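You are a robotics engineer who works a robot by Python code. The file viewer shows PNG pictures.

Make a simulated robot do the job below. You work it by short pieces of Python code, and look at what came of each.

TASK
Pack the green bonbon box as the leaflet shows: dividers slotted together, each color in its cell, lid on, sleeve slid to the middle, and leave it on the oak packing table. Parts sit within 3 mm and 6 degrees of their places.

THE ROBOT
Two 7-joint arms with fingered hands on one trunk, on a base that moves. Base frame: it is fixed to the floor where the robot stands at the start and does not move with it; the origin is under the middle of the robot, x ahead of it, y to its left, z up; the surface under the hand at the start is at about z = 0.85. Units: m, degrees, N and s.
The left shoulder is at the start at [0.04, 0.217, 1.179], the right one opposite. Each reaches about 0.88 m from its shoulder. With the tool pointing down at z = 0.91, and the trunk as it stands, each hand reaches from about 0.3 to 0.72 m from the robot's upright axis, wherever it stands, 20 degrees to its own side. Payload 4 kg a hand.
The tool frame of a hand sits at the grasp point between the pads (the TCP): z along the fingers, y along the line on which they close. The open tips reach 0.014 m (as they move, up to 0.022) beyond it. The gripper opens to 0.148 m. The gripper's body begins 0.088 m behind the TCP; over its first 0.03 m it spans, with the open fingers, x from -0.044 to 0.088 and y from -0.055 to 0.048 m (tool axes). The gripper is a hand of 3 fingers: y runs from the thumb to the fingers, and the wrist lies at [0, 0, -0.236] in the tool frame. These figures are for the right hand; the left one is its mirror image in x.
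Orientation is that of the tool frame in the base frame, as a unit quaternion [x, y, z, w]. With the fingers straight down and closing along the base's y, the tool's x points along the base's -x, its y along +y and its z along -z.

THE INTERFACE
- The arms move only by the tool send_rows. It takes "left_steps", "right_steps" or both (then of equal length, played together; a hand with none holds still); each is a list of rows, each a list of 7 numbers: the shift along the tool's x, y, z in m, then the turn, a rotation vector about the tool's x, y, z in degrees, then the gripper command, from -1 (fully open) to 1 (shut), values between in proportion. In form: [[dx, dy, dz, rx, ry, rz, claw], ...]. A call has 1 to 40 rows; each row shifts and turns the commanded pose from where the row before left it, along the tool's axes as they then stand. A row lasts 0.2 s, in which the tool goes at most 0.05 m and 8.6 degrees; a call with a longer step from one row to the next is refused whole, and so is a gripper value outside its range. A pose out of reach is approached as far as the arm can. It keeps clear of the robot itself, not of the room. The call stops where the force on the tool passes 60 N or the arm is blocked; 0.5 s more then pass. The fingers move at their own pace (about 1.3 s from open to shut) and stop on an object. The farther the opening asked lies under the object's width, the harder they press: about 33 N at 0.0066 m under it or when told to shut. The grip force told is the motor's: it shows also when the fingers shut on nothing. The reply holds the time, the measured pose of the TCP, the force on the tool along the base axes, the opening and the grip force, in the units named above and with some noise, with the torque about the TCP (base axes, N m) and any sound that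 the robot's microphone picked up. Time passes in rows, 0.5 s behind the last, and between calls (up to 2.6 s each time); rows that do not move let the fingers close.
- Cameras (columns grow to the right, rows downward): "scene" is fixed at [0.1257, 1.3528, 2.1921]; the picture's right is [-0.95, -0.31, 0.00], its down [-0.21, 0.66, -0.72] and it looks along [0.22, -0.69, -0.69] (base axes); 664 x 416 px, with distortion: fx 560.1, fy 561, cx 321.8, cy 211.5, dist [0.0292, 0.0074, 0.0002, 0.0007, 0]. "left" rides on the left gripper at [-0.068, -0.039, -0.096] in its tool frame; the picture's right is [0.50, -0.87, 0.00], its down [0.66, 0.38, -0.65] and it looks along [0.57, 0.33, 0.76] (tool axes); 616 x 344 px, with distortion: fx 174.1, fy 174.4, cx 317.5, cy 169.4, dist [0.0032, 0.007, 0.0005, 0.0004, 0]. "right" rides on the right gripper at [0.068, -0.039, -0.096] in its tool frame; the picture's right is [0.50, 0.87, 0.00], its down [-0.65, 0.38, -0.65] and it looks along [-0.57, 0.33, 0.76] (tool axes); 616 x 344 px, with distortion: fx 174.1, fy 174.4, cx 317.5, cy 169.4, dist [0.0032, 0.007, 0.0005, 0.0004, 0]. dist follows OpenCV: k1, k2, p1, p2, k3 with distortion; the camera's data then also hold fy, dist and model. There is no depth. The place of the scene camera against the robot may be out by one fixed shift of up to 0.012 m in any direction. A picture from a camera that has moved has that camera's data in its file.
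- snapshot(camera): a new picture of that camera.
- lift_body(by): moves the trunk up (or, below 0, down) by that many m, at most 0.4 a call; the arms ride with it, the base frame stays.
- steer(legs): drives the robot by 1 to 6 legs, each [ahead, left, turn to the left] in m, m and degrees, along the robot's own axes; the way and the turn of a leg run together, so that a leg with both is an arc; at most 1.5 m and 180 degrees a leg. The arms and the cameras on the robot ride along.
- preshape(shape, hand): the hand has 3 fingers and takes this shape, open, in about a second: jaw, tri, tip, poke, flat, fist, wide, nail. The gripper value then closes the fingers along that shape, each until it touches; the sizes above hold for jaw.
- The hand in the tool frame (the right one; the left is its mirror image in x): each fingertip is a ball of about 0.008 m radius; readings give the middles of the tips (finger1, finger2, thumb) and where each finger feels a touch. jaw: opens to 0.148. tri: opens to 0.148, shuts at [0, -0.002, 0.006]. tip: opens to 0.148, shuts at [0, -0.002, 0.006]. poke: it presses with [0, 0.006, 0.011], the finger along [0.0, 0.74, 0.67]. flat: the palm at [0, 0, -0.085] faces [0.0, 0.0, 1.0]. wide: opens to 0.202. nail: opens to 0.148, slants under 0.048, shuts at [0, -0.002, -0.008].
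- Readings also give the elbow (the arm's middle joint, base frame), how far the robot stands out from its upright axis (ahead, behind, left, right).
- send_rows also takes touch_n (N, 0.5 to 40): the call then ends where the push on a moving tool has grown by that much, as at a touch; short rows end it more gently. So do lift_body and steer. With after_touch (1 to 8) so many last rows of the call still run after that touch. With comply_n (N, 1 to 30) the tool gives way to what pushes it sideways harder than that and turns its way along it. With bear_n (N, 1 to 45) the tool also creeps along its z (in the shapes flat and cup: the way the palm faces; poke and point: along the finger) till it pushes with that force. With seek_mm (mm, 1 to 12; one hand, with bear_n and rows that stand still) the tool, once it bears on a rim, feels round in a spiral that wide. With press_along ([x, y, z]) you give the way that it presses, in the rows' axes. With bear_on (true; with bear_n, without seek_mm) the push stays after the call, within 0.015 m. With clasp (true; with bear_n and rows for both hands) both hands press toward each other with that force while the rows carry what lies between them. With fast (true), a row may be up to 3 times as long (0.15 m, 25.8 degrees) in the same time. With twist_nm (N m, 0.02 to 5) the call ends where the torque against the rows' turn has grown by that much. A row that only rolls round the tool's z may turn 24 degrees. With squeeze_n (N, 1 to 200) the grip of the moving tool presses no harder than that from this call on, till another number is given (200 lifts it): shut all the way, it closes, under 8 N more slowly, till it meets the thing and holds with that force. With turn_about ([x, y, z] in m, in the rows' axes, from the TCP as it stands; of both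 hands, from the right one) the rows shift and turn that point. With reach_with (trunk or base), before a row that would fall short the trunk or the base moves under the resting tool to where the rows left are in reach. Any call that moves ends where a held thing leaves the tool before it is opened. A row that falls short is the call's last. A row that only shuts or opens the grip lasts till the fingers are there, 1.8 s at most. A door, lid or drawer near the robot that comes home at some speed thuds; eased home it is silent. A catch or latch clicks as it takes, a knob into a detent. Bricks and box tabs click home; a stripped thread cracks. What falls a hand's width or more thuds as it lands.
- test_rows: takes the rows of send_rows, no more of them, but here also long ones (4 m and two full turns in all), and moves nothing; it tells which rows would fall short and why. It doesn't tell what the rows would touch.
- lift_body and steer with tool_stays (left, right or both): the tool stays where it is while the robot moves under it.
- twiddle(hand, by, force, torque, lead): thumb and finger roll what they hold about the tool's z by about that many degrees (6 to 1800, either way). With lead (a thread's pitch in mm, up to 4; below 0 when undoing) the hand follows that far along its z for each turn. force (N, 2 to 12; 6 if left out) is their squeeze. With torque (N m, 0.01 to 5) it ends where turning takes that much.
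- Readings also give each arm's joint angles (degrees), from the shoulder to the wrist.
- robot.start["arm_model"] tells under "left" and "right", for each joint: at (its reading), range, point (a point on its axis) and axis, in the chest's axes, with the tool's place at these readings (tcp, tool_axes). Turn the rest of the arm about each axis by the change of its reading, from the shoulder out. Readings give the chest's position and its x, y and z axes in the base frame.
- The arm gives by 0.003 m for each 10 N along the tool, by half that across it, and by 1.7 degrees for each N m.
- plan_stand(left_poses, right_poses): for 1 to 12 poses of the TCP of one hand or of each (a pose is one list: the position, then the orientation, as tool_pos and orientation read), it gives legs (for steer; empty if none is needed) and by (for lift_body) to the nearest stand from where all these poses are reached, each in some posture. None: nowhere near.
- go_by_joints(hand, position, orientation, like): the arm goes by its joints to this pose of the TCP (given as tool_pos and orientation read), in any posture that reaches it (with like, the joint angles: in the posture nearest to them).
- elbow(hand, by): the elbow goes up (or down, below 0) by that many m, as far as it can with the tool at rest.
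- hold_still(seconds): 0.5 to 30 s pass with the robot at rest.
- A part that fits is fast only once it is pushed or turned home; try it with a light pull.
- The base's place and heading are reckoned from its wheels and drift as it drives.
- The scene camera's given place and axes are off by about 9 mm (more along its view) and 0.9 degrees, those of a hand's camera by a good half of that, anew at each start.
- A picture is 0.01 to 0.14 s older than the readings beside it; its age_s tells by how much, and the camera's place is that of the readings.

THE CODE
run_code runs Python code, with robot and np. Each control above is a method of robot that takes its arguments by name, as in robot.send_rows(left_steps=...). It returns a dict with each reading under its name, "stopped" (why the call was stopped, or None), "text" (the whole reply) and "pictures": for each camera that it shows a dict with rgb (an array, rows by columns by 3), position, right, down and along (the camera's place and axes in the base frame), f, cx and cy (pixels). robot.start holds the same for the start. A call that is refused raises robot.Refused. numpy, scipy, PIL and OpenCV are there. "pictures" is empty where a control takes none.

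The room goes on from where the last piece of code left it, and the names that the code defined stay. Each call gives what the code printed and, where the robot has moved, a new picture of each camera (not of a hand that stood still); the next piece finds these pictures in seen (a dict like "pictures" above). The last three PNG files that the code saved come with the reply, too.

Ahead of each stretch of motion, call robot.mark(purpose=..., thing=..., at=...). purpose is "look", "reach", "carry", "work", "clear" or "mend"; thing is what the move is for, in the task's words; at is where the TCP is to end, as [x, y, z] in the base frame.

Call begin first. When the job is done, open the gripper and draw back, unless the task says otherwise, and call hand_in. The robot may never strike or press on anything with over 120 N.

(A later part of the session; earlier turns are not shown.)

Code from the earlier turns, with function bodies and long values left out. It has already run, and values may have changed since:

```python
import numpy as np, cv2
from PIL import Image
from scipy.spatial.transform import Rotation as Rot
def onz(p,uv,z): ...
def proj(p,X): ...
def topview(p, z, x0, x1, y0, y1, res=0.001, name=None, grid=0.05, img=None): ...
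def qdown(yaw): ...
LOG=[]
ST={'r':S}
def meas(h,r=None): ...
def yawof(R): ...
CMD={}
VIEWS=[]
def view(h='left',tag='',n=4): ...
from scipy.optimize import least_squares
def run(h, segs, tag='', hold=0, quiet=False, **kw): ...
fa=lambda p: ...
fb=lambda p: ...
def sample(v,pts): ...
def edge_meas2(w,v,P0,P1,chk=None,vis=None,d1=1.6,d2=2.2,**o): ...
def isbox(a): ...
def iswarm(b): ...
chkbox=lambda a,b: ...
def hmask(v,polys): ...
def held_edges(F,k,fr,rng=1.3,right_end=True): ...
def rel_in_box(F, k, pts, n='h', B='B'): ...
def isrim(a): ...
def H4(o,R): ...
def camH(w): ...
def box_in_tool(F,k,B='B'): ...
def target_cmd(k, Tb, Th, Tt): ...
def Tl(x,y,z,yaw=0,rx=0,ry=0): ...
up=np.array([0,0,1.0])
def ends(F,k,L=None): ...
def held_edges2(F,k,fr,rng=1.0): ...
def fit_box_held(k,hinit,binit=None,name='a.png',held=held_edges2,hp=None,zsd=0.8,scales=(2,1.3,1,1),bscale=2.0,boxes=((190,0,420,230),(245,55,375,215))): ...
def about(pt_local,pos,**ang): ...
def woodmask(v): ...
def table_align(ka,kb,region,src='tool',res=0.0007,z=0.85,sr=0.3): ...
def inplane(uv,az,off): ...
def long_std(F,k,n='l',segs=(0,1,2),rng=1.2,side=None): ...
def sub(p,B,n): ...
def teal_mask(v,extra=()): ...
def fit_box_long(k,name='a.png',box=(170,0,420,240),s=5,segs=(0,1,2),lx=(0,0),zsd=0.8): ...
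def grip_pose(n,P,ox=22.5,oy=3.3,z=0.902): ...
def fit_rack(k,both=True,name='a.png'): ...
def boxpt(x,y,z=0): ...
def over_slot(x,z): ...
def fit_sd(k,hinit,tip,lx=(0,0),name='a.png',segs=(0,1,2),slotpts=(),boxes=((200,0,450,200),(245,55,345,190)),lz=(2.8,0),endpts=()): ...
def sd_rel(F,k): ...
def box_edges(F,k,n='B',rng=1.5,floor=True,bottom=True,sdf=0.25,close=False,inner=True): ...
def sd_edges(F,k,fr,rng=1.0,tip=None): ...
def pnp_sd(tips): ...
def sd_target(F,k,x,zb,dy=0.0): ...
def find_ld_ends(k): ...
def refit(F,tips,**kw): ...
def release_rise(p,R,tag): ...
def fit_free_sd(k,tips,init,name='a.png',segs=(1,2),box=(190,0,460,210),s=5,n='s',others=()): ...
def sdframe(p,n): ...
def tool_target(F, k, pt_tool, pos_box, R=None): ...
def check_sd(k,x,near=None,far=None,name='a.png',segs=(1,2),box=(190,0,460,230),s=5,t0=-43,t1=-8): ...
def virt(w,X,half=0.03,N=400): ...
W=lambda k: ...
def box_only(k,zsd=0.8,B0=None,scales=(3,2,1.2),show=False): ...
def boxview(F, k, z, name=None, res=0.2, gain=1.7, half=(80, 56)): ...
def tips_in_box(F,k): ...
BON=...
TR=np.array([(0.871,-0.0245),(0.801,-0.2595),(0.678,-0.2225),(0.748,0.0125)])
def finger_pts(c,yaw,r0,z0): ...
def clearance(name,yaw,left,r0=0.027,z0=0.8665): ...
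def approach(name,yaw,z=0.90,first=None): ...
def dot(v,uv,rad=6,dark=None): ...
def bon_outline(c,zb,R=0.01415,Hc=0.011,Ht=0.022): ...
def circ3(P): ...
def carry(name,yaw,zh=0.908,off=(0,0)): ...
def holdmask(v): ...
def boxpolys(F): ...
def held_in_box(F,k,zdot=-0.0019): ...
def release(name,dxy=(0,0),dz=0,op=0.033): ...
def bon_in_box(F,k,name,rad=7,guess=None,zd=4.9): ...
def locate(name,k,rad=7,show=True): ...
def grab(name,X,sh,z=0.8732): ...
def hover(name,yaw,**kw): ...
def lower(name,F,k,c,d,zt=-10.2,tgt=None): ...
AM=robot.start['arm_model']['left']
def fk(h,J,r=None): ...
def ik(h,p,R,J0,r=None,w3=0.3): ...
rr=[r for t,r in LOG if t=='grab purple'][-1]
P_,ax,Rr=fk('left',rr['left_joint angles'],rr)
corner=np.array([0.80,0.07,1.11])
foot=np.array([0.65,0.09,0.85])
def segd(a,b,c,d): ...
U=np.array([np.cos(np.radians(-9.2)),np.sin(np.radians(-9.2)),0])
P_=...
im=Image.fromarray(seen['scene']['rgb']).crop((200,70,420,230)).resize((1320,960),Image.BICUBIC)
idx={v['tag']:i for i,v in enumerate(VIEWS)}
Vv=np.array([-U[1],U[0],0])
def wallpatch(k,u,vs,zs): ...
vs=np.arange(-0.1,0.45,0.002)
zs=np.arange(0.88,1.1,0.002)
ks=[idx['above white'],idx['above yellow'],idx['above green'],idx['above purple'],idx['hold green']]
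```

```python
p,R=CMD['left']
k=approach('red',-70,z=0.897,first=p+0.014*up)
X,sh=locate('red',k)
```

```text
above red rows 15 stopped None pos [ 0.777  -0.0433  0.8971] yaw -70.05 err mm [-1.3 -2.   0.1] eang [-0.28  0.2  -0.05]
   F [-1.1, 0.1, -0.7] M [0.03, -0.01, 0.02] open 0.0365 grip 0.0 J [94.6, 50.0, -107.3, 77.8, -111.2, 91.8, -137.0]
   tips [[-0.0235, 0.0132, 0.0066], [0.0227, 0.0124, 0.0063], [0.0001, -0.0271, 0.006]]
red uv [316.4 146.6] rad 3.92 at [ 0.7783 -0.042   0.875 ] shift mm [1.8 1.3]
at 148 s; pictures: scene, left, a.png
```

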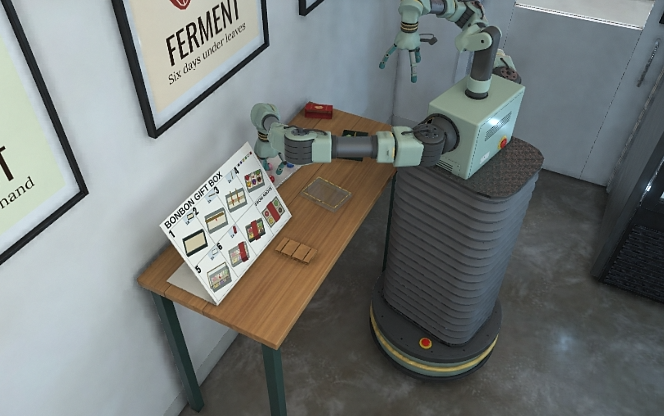

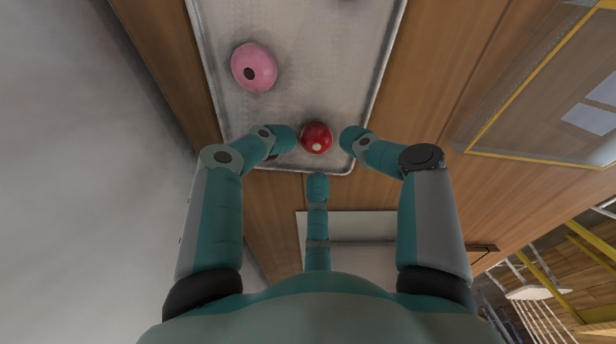

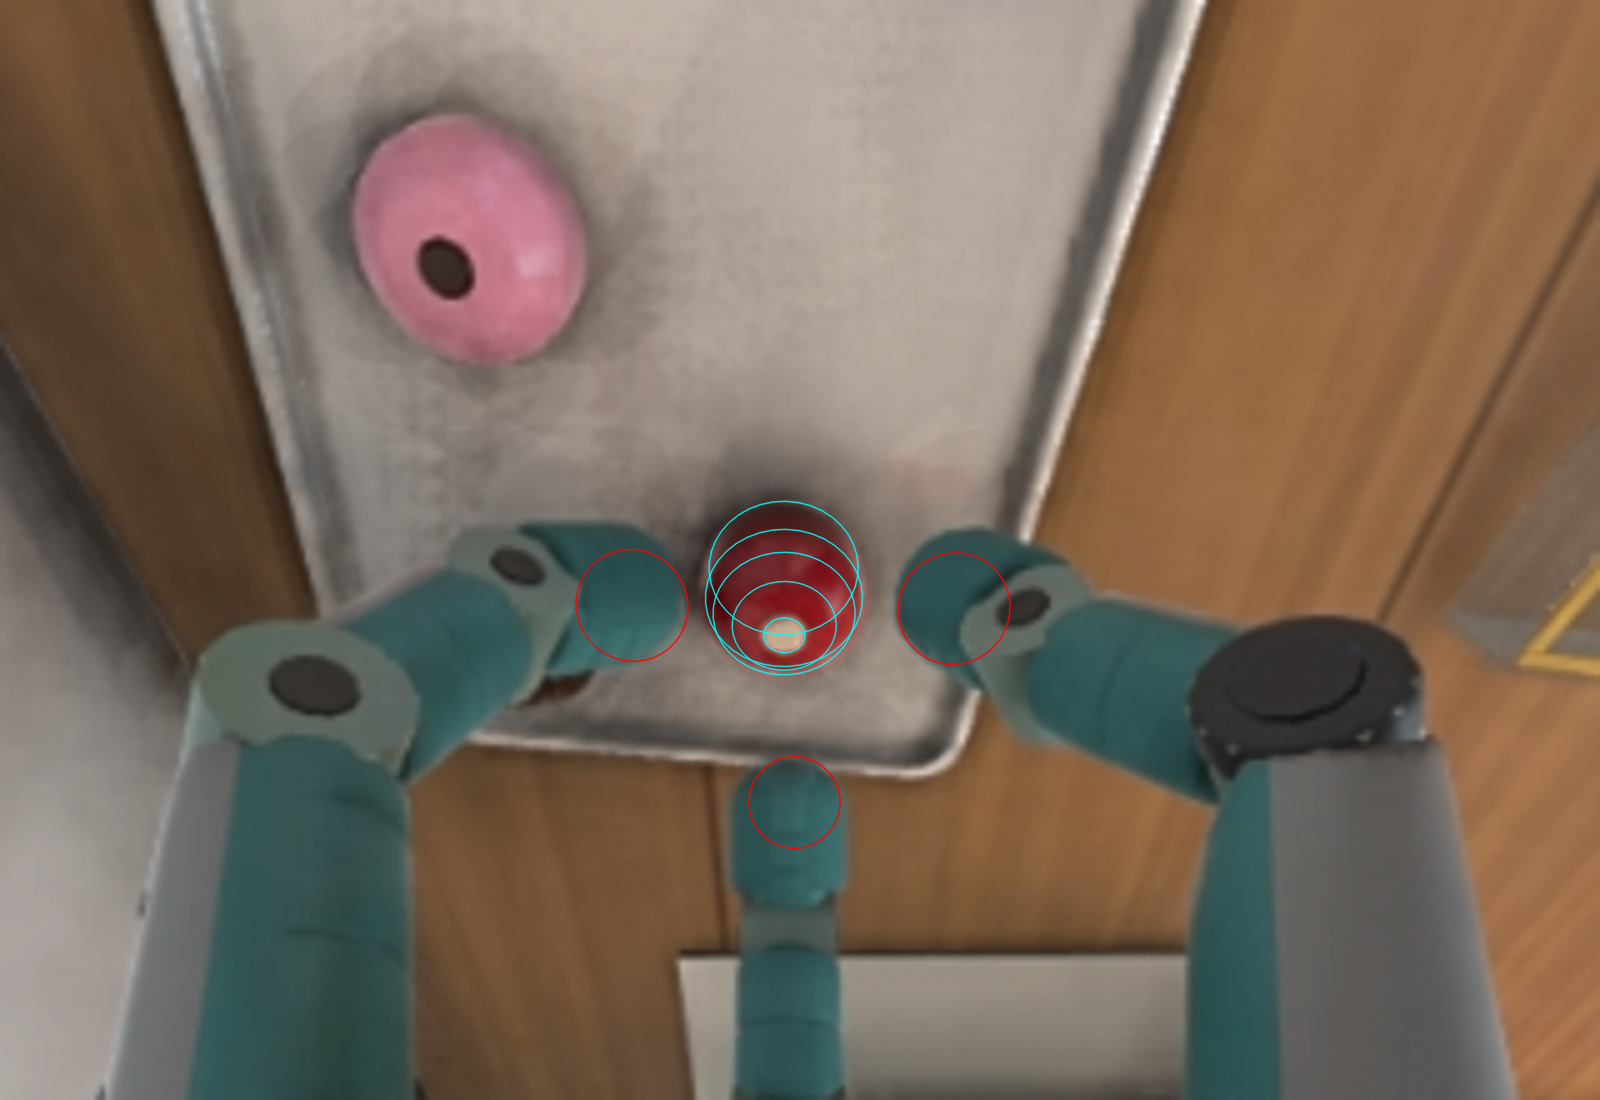

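```python
ok=grab('red',X,sh,z=0.8708)
v=VIEWS[-1]; uv,rad=dot(v,(318,164.5),rad=8); print('dot',uv,rad)
ZD=-0.0051-(uv[1]-165.3)*0.0012; print(ZD)
if ok and uv[1]>163.4:
    F,k,c,d=hover('red',-98.6,zh=0.907,off=(0.001,0.001))
    c,d=held_in_box(F,k,ZD)
    if not ST['r']['stopped'] and abs(F.p['Bx']-552)<2.5 and abs(F.p['By']+320.5)<2.5:
        F,k,c,d,b=lower('red',F,k,c,d,tgt=(-46.0,-23.4))
```

```text
aim [ 0.7795 -0.041   0.8708]
grab red rows 6 stopped None pos [ 0.7758 -0.0419  0.8711] yaw -70.05 err mm [-3.7 -0.9  0.3] eang [-0.28  0.2  -0.05]
   F [0.4, 1.1, 0.0] M [0.01, -0.02, -0.01] open 0.0234 grip 4.4 J [91.4, 49.9, -106.9, 77.1, -111.3, 88.6, -135.8]
   tips [[-0.0183, 0.0096, 0.0066], [0.0185, 0.0091, 0.0072], [0.0004, -0.0199, 0.0058]]
   extra left_mean force [-0.1, 0.07, -0.04]
   extra left_touch [[-0.0114, 0.0073, 0.0074], [0.0131, 0.007, 0.0069], [-0.0007, -0.0139, 0.0065]]
   extra right_mean force [-0.09, 0.07, 0.04]
ok True
dot [317.48769013 164.02021418] 4.305958995516218
-0.0035642570138112437
carry red rows 14 stopped None pos [ 0.5692 -0.2713  0.908 ] yaw -98.60 err mm [-1.3 -0.6  1. ] eang [-0.32  0.02  0.  ]
   F [0.9, -0.1, 0.0] M [0.06, -0.03, 0.03] open 0.0229 grip 3.8 J [94.6, 26.8, -103.4, 107.9, -117.6, 92.7, -111.8]
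   tips [[-0.0183, 0.0096, 0.0066], [0.0185, 0.0091, 0.0072], [0.0004, -0.0199, 0.0058]]
   extra left_touch [[-0.0118, 0.0071, 0.0074], [0.0132, 0.0068, 0.0072], [-0.0004, -0.0138, 0.006]]
cost 3.8 Bx=551.87(0.42)  By=-321.23(0.44)  Bz=879.83(0.15)  Byaw=96.54(0.08)
[[-27.4 -27.3 -21.6]
 [-63.  -36.4 -20.7]
 [-53.1  -3.7 -22.3]]
circumcentre tool [-0.   0.5] dot tool [ 0.7  1.1 -1.9] uv [317.08 163.99] rad 4.27 | box: cc [-47.4 -23.3 -22.1] dot [-48.  -24.1 -30. ]
circumcentre tool [-0.   0.5] dot tool [-0.4  0.5 -3.6] uv [317.08 163.99] rad 4.27 | box: cc [-47.4 -23.3 -22.1] dot [-47.  -23.1 -31.6]
shift mm [ -0.2  -1.3 -11.5]
lower red rows 4 stopped None pos [ 0.5689 -0.2722  0.898 ] yaw -98.67 err mm [-1.4 -0.3  2.5] eang [-0.32  0.02 -0.07]
   F [0.6, -0.2, 0.1] M [0.03, 0.0, -0.01] open 0.0229 grip 3.7 J [93.4, 26.4, -103.9, 107.5, -118.5, 91.8, -111.2]
   tips [[-0.0183, 0.0096, 0.0066], [0.0185, 0.0091, 0.0072], [0.0004, -0.0199, 0.0058]]
   extra left_touch [[-0.0128, 0.0087, 0.0067], [0.0124, 0.0067, 0.006], [-0.0002, -0.0142, 0.0065]]
cost 4.9 Bx=551.60(0.53)  By=-320.53(0.41)  Bz=881.00(0.19)  Byaw=96.44(0.08)
[[-25.8 -26.8 -10.3]
 [-61.5 -35.9  -9.5]
 [-51.6  -3.2 -11.1]]
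circumcentre tool [-0.   0.5] dot tool [-0.5  0.6 -3.6] uv [316.85 164.03] rad 4.33 | box: cc [-45.8 -22.8 -10.8] dot [-45.4 -22.8 -20.4]
held at [-45.5 -22.8 -10.8] to go [-0.5 -0.6]
at 155 s; pictures: scene, left, a.png
```

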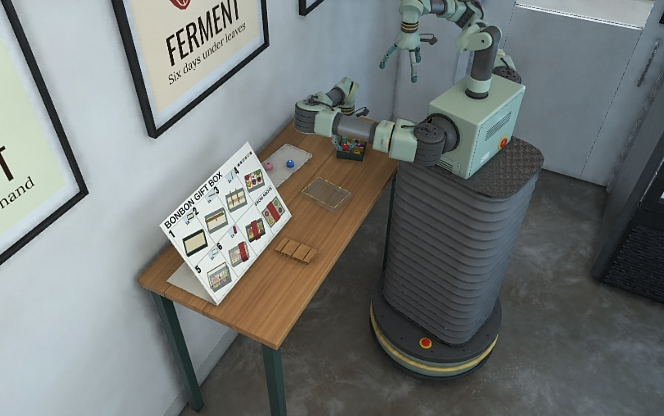

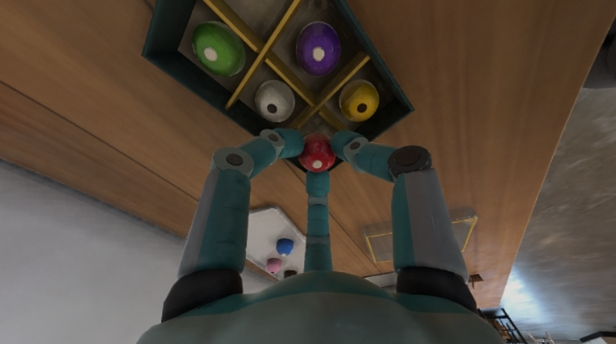

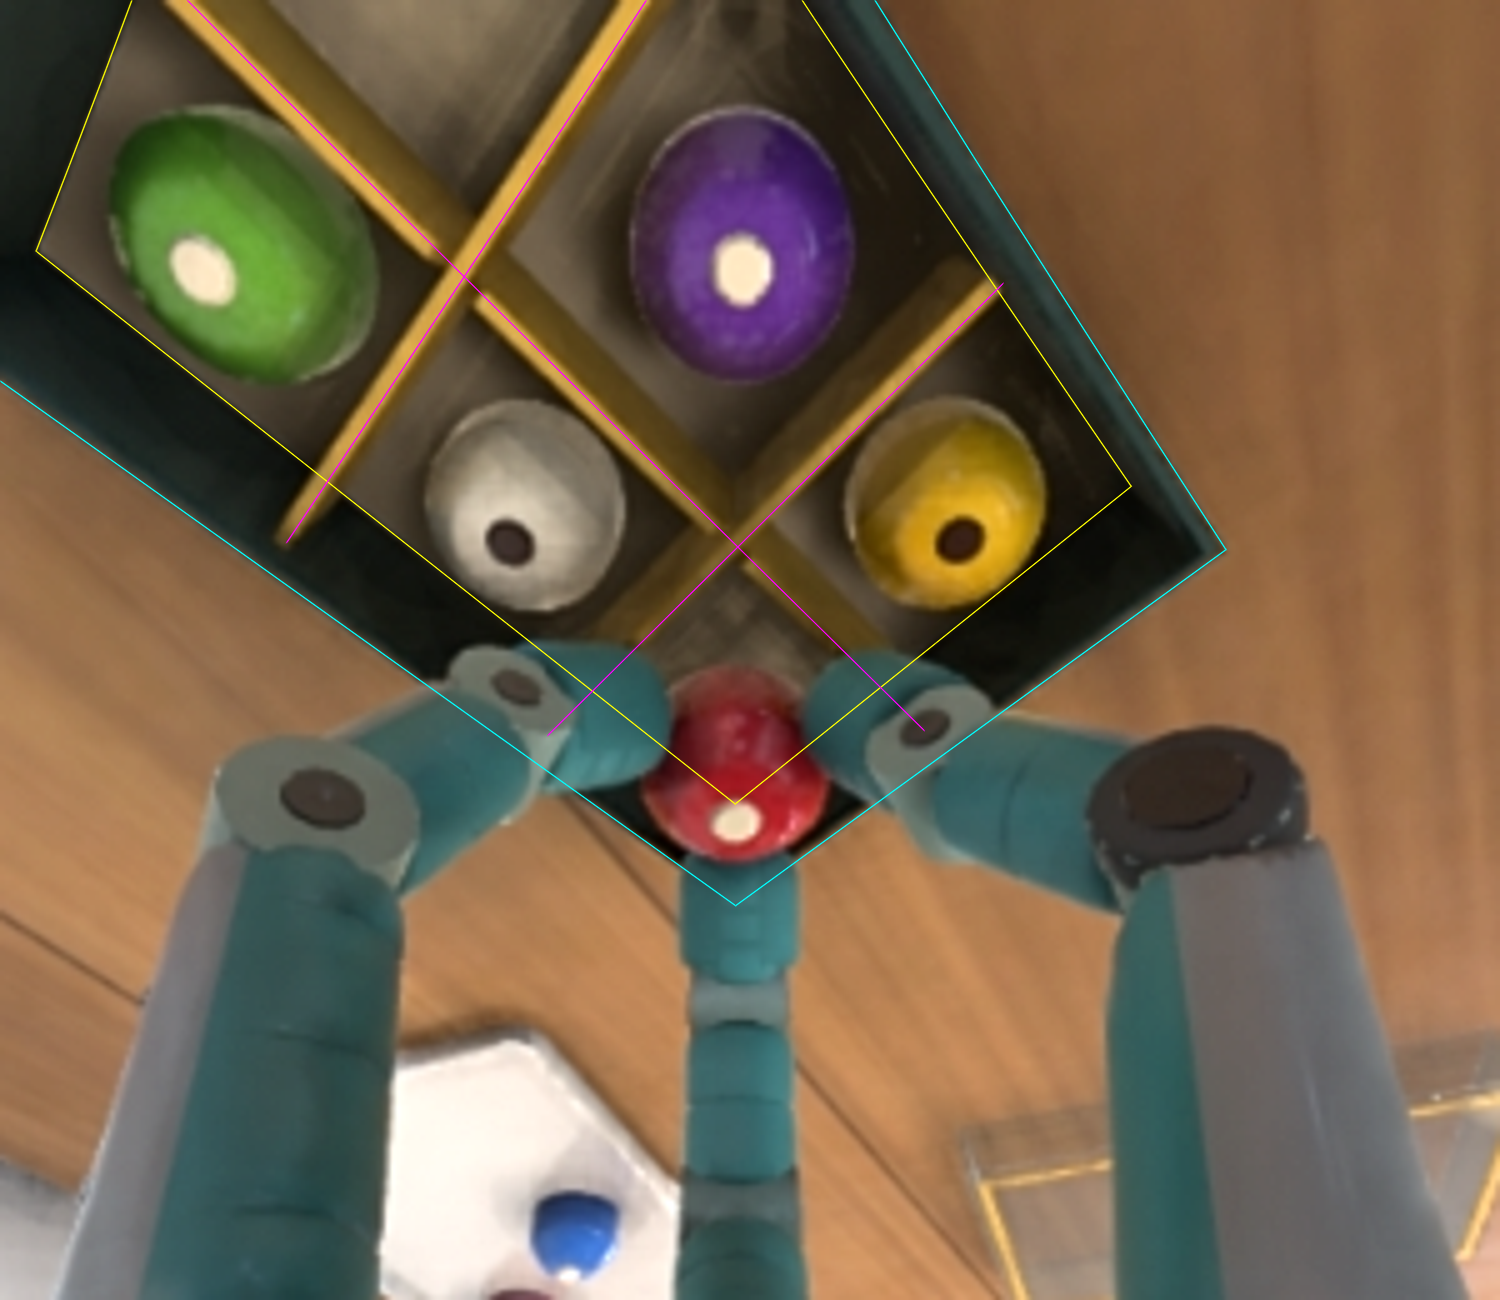

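```python
F,k=release('red',(0,0),dz=0,op=0.034)
for n_,rd in [('red',7),('green',11),('white',8),('yellow',8),('purple',10)]: X,b=bon_in_box(F,k,n_,rad=rd)
im=boxview(F,k,4.9,'a.png',res=0.125)
```

```text
release red rows 2 stopped None pos [ 0.5689 -0.272   0.8982] yaw -98.60 err mm [-1.4 -0.1  2.7] eang [-0.32  0.02  0.  ]
   F [0.2, 0.4, -0.1] M [-0.01, -0.04, 0.03] open 0.0341 grip 0.0 J [93.5, 26.5, -103.9, 107.5, -118.4, 91.8, -111.2]
   tips [[-0.0219, 0.0124, 0.006], [0.0222, 0.0133, 0.006], [0.0004, -0.0251, 0.0051]]
   extra left_mean force [-0.02, 0.1, -0.1]
   extra right_mean force [0.0, 0.13, -0.19]
cost 4.3 Bx=551.61(0.55)  By=-320.65(0.43)  Bz=880.93(0.19)  Byaw=96.49(0.08)
[[-21.9 -28.6 -11.2]
 [-64.3 -40.9 -10.9]
 [-53.2   1.8 -12. ]]
red uv [314.4 145.6] rad 3.92 box [-44.5 -24.5] off [ 1.7 -0.9]
green uv [209.9  53.4] rad 6.17 box [ 45.4 -22.3] off [-0.8  1.3]
white uv [271.3 108.1] rad 4.91 box [  0.1 -23.7] off [ 0.1 -0.1]
yellow uv [361.3 107.2] rad 4.80 box [-45.8  23. ] off [ 0.4 -0.6]
purple uv [317.8  52.9] rad 6.26 box [-0.1 23.8] off [-0.1  0.2]
at 156 s; pictures: scene, left, a.png
```

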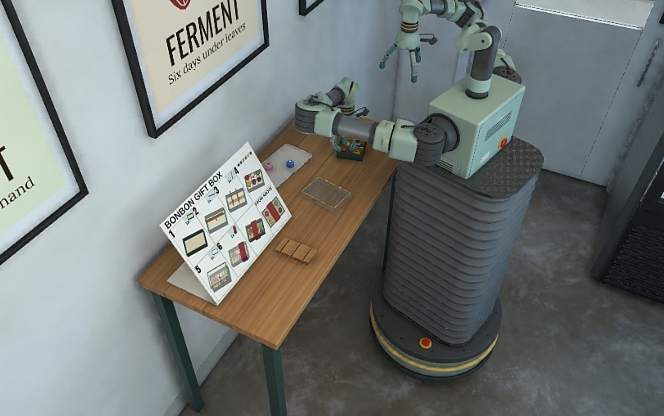

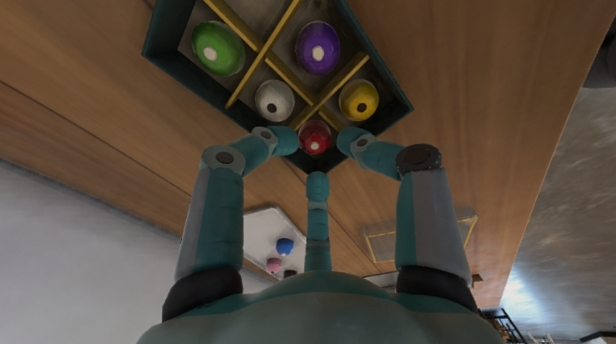

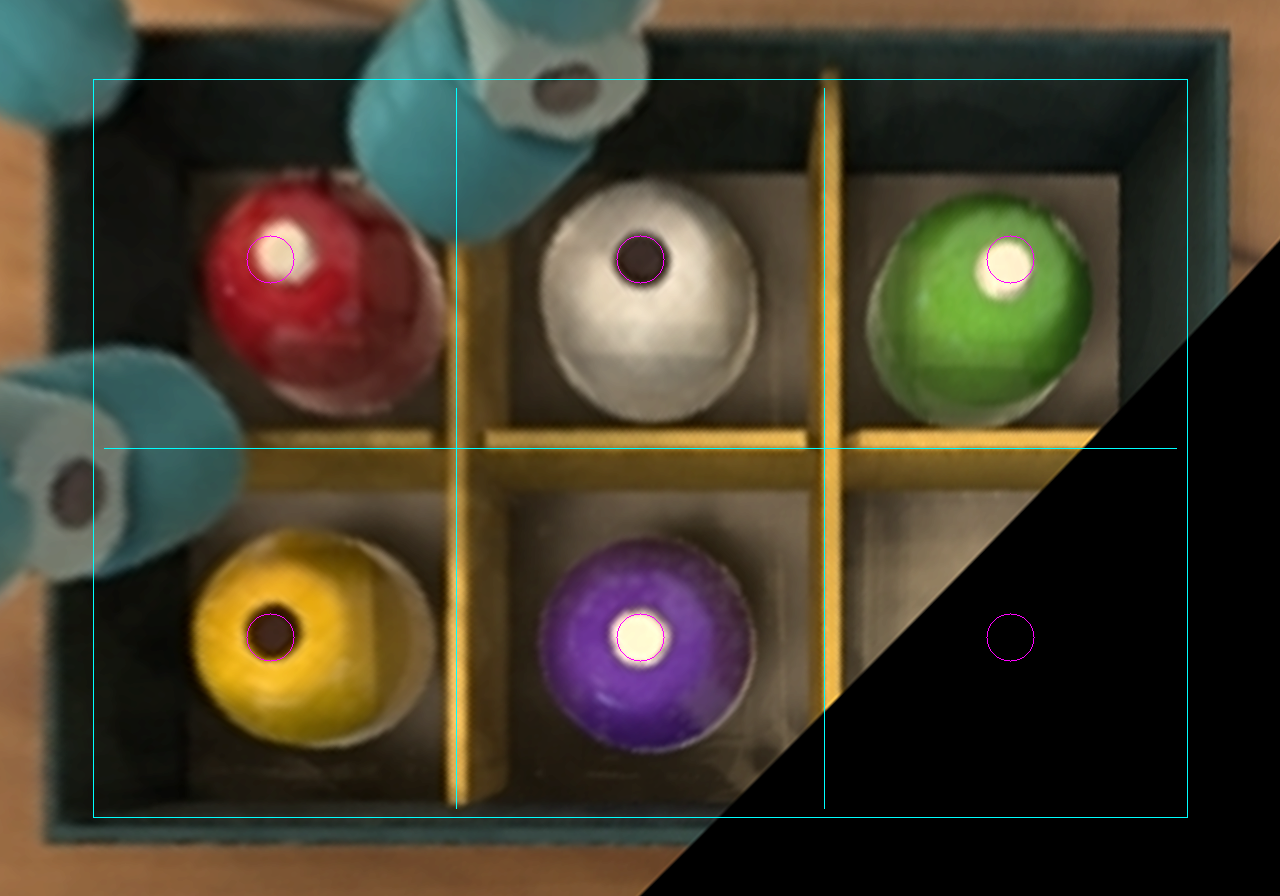

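```python
print(TR)
for kk in (51,52,46,47):
    w=W(kk); uv,r_=dot(VIEWS[kk],proj(w,np.r_[BON['brown'],0.875])[0],rad=5); print(kk,uv.round(1),onz(w,uv,0.875).round(4))
ims=[]
for kk in (51,56,55):
    im=topview(W(kk),0.8605,0.76,0.90,-0.09,0.03,res=0.00025,grid=0.02)
    P_=lambda q:(int((0.03-q[1])/0.00025),int((0.90-q[0])/0.00025))
    im=np.ascontiguousarray(np.clip(im*1.3,0,255).astype(np.uint8))
    for i in range(4): cv2.line(im,P_(TR[i]),P_(TR[(i+1)%4]),(255,0,255),1)
    cv2.circle(im,P_(BON['brown']),int(0.0146/0.00025),(255,255,0),1)
    for t in finger_pts(BON['brown'],-19,0.027,0.864):
        if t[2]<0.8645: cv2.circle(im,P_(t),int(0.008/0.00025),(255,0,0),1)
    ims.append(im)
Image.fromarray(np.hstack(ims)).save('a.png')
```

```text
[[ 0.871  -0.0245]
 [ 0.801  -0.2595]
 [ 0.678  -0.2225]
 [ 0.748   0.0125]]
51 [257.5 200. ] [ 0.8306 -0.0371  0.875 ]
52 [250.8 218.5] [ 0.8282 -0.0422  0.875 ]
46 [305.2 226.4] [ 0.8381 -0.0418  0.875 ]
47 [318.1 243.4] [ 0.8223 -0.0423  0.875 ]
at 156 s; pictures: a.png
```

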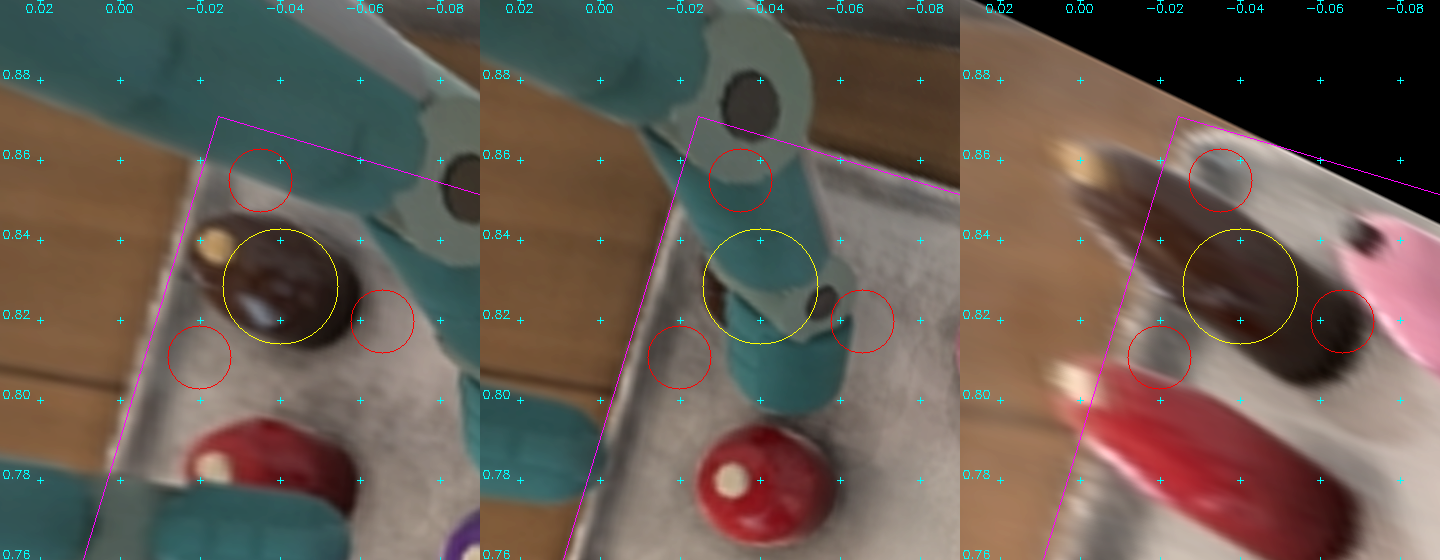

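```python
B0=np.array([0.8287,-0.0400]); BON['brown']=B0-0.015*U[:2]
p,R=CMD['left']
k=approach('brown',-18,z=0.898,first=p+0.014*up)
BON['brown']=B0
X,sh=locate('brown',k)
```

```text
above brown rows 16 stopped None pos [ 0.8124 -0.0363  0.8966] yaw -17.83 err mm [-1.5  1.3 -1.4] eang [-0.23  0.04  0.17]
   F [-0.2, 1.1, 0.9] M [-0.01, -0.05, -0.04] open 0.0377 grip 0.1 J [90.8, 46.9, -101.3, 65.9, -113.9, 95.9, -94.6]
   tips [[-0.0235, 0.0142, 0.0057], [0.0228, 0.0137, 0.0062], [-0.0002, -0.0273, 0.0062]]
brown uv [307.1 128.8] rad 4.51 at [ 0.8289 -0.0422  0.875 ] shift mm [16.8 -5.5]
at 160 s; pictures: scene, left, a.png
```

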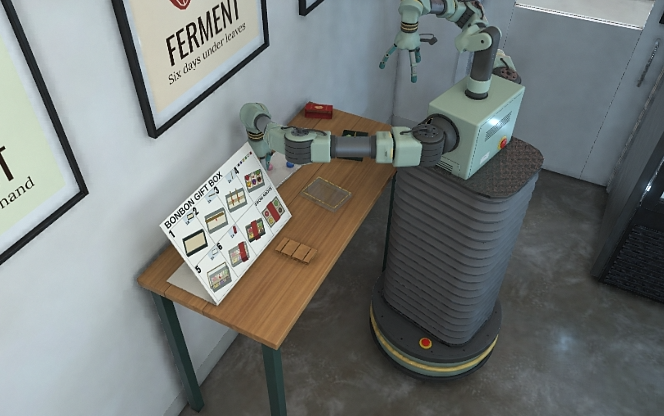

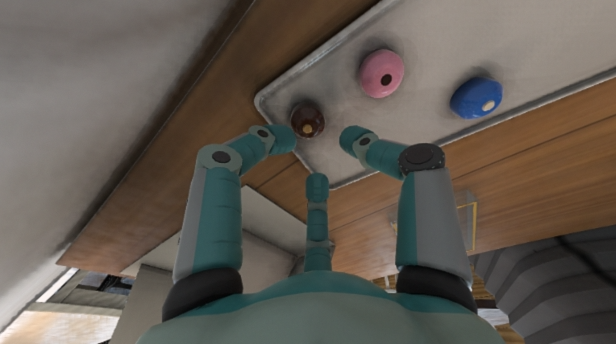

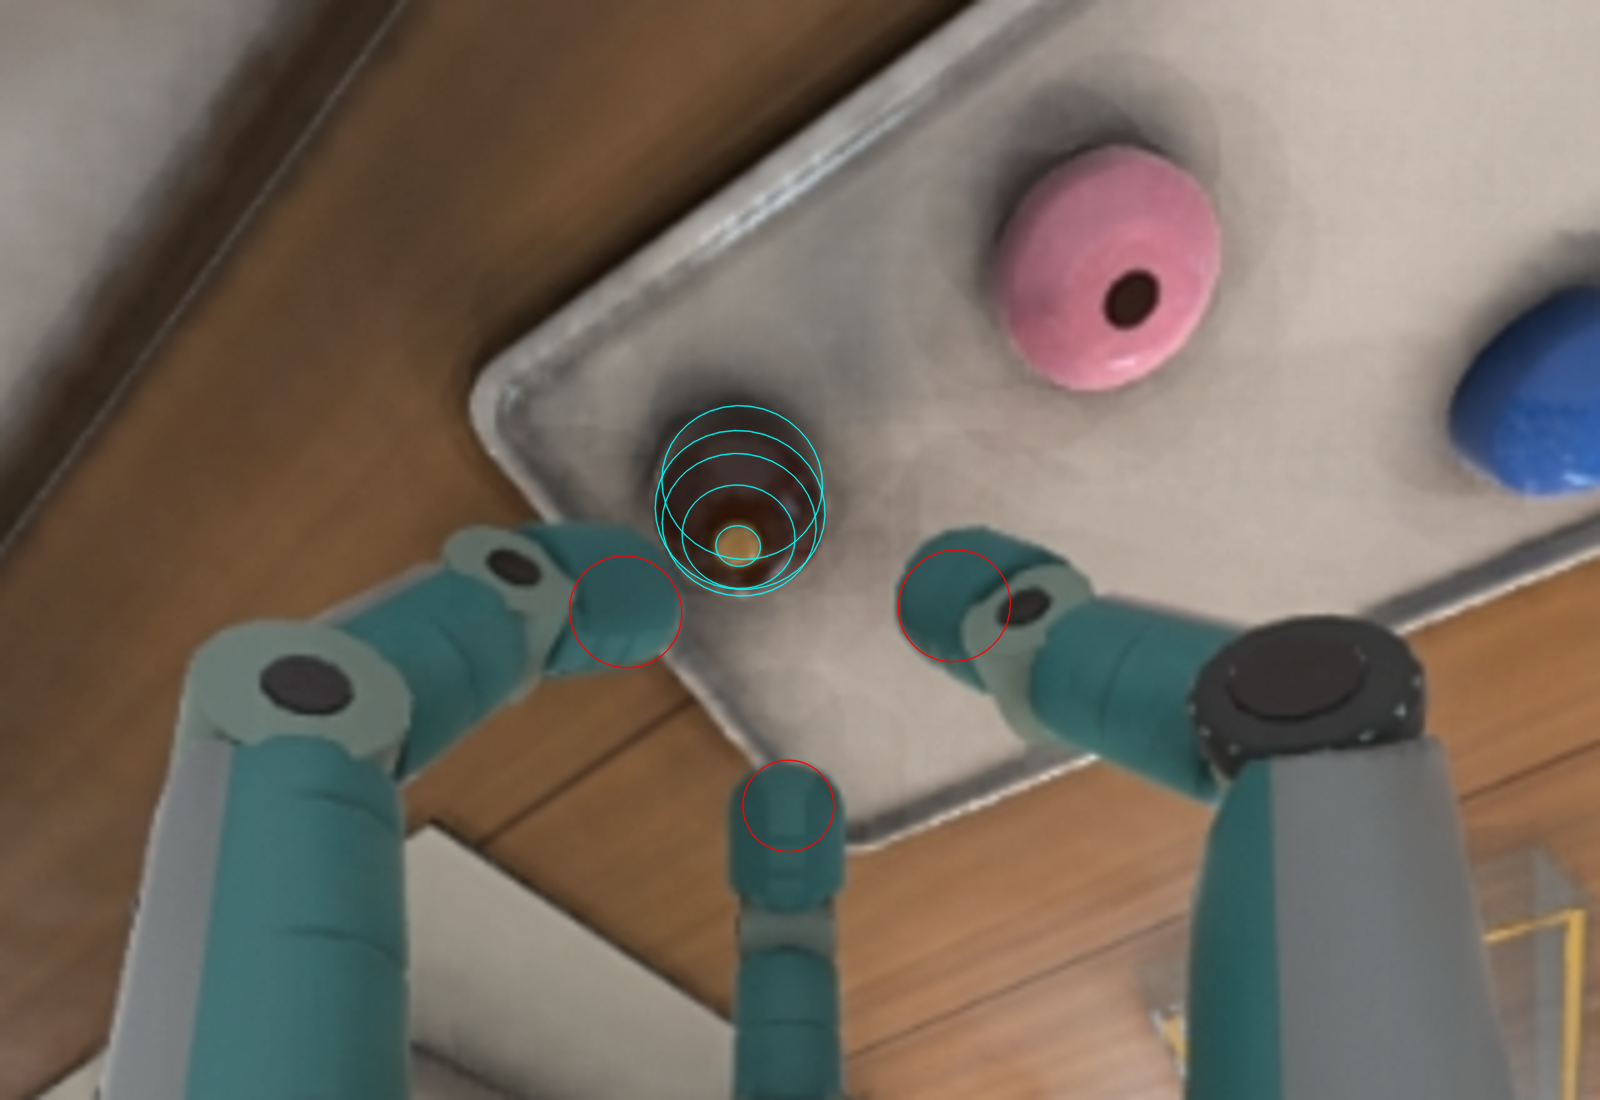

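```python
p,R=CMD['left']; pm,_=meas('left'); e=(p-pm)[:2]
q=np.r_[pm[:2]+sh+np.array([0.0016,-0.0008]),0.8712]; print(q)
r=run('left',[([(np.r_[q[:2],0.8935],R,None)],dict(n=3,ease=False)),([(q+0.003*up,R,None)],dict(n=4,ease=False)),([(q,R,None)],dict(n=1))],'down brown',touch_n=3.5)
v=view('left','around brown',6); k=len(VIEWS)-1; BON['brown']=X[:2]
X2,sh2=locate('brown',k,rad=8)
```

```text
[ 0.83083071 -0.04255724  0.8712    ]
down brown rows 8 stopped None pos [ 0.8304 -0.042   0.8697] yaw -17.83 err mm [-0.4  0.6 -1.5] eang [-0.23  0.04  0.17]
   F [0.3, -0.9, 0.0] M [0.01, 0.01, -0.01] open 0.0377 grip 0.0 J [87.2, 42.6, -100.7, 57.1, -112.5, 93.2, -97.9]
   tips [[-0.0235, 0.0142, 0.0057], [0.0228, 0.0137, 0.0062], [-0.0002, -0.0273, 0.0062]]
brown uv [317.1 166.9] rad 4.55 at [ 0.83   -0.0407  0.875 ] shift mm [-0.   1.7]
at 162 s; pictures: scene, left, a.png
```

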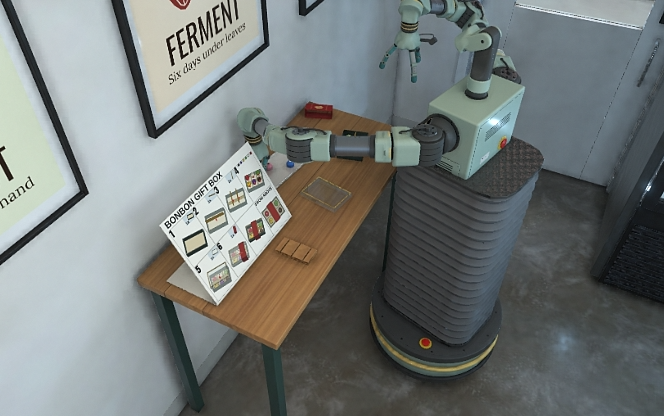

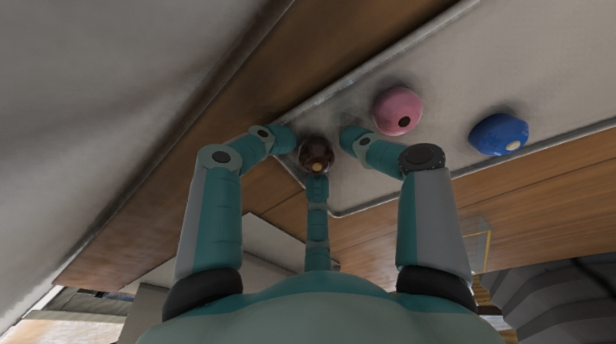

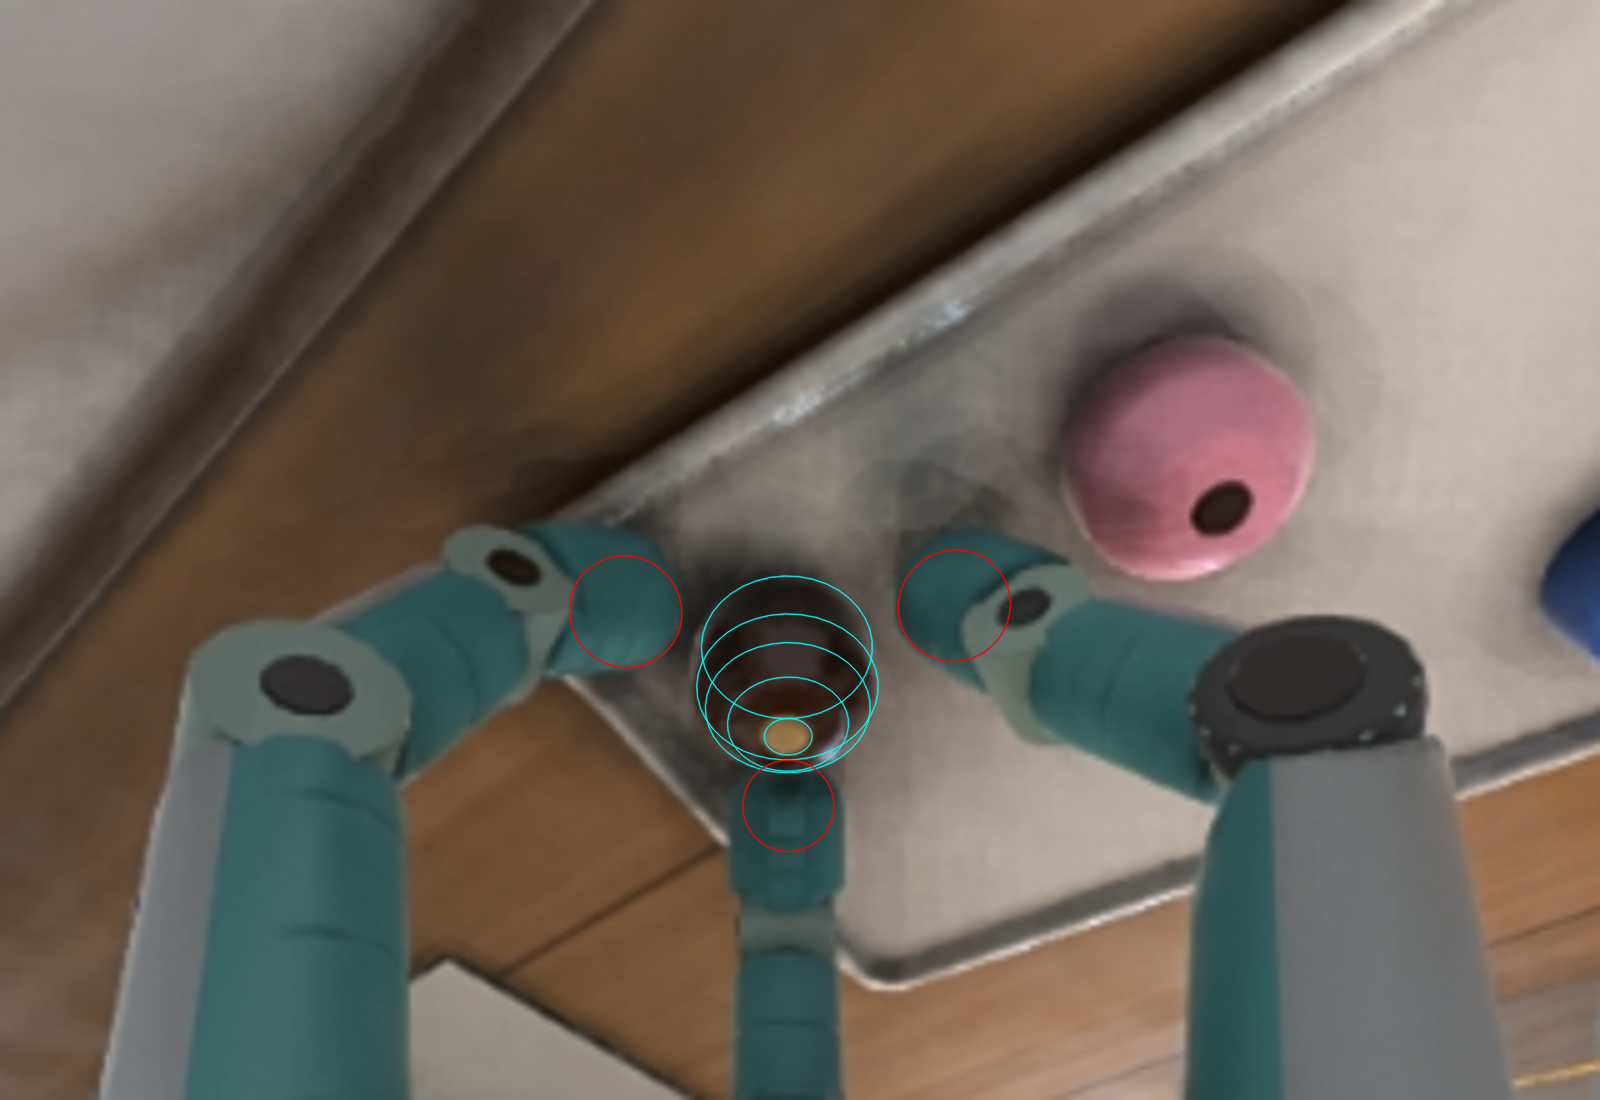

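```python
r=run('left',[([(None,None,1.0)],dict(n=1))],'close brown',hold=1,squeeze_n=4)
T_=r.get('left_touch'); ok=T_ is not None and len(T_)==3 and all(t is not None for t in T_) and 0.022<r['left_opening']<0.028
v=view('left','hold brown',4); uv,rad=dot(v,(318,165.5),rad=8); print('dot',uv,rad,ok)
ZD=-0.0051-(uv[1]-165.3)*0.0012; print(ZD)
if ok and uv[1]>163.4:
    F,k,c,d=hover('brown',-38.6,zh=0.907,off=(0.0015,0.001))
    c,d=held_in_box(F,k,ZD)
    if not ST['r']['stopped'] and abs(F.p['Bx']-552)<2.5 and abs(F.p['By']+320.5)<2.5:
        F,k,c,d,b=lower('brown',F,k,c,d,tgt=(46.0,23.2))
```

```text
close brown rows 2 stopped None pos [ 0.8304 -0.0421  0.8694] yaw -17.83 err mm [-0.4  0.5 -1.8] eang [-0.23  0.04  0.17]
   F [0.3, 1.1, 0.6] M [-0.02, 0.01, 0.02] open 0.0261 grip 3.4 J [87.2, 42.6, -100.7, 57.1, -112.5, 93.2, -97.9]
   tips [[-0.0186, 0.0099, 0.0047], [0.0168, 0.0095, 0.0061], [-0.0008, -0.0196, 0.0055]]
   extra left_mean force [-0.05, 0.15, 0.35]
   extra left_touch [[-0.0129, 0.0074, 0.0064], [0.0124, 0.0083, 0.0064], [-0.0009, -0.0142, 0.006]]
   extra right_mean force [-0.04, 0.13, 0.0]
dot [317.42939179 165.5334602 ] 4.547821917728401 True
-0.0053801522374658135
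carry brown rows 17 stopped None pos [ 0.5325 -0.3698  0.9069] yaw -38.54 err mm [-1.4 -2.3 -0.1] eang [-0.   -0.    0.06]
   F [-0.5, -0.1, 0.4] M [0.01, 0.01, 0.0] open 0.0253 grip 4.3 J [90.5, 11.2, -97.0, 96.0, -121.1, 99.7, -50.5]
   tips [[-0.0188, 0.0095, 0.006], [0.0168, 0.0103, 0.0048], [-0.0008, -0.0196, 0.0055]]
   extra left_touch [[-0.0142, 0.007, 0.0062], [0.0106, 0.0068, 0.0058], [-0.0011, -0.0141, 0.0056]]
cost 5.5 Bx=552.77(0.36)  By=-320.11(0.20)  Bz=881.47(0.26)  Byaw=96.29(0.16)
[[ 53.8   5.6 -19.3]
 [ 28.2  30.3 -20.5]
 [ 61.8  38.9 -19.9]]
circumcentre tool [-0.8  0.5] dot tool [ 0.3  1.9 -1.9] uv [315.94 163.93] rad 4.50 | box: cc [ 47.5  24.7 -19.3] dot [ 45.8  24.5 -27.2]
circumcentre tool [-0.8  0.5] dot tool [-2.2  0.4 -5.4] uv [315.94 163.93] rad 4.50 | box: cc [ 47.5  24.7 -19.3] dot [ 48.5  23.8 -30.7]
shift mm [ 0.2  1.3 -9.2]
lower brown rows 4 stopped None pos [ 0.5322 -0.3678  0.8996] yaw -38.54 err mm [-1.9 -1.6  1.8] eang [-0.   -0.    0.06]
   F [-0.3, -0.4, -0.4] M [0.0, 0.0, 0.03] open 0.0254 grip 3.9 J [89.8, 11.5, -97.4, 96.2, -121.6, 99.1, -50.2]
   tips [[-0.0174, 0.011, 0.0066], [0.0166, 0.0104, 0.0061], [-0.0008, -0.0196, 0.0055]]
   extra left_touch [[-0.0127, 0.0079, 0.0058], [0.0116, 0.0083, 0.0062], [0.0, -0.0147, 0.0059]]
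cost 6.2 Bx=551.96(0.32)  By=-320.98(0.19)  Bz=881.44(0.22)  Byaw=96.27(0.15)
[[ 49.    4.7 -11.5]
 [ 25.4  29.2 -12. ]
 [ 59.   38.  -12.6]]
circumcentre tool [-0.6  0.3] dot tool [-1.6  0.7 -5.4] uv [316.09 164.6 ] rad 4.39 | box: cc [ 44.7  24.1 -12.1] dot [ 45.2  23.2 -23.5]
held at [ 45.   23.6 -12.1] to go [ 1.  -0.4]
at 169 s; pictures: scene, left, a.png
```

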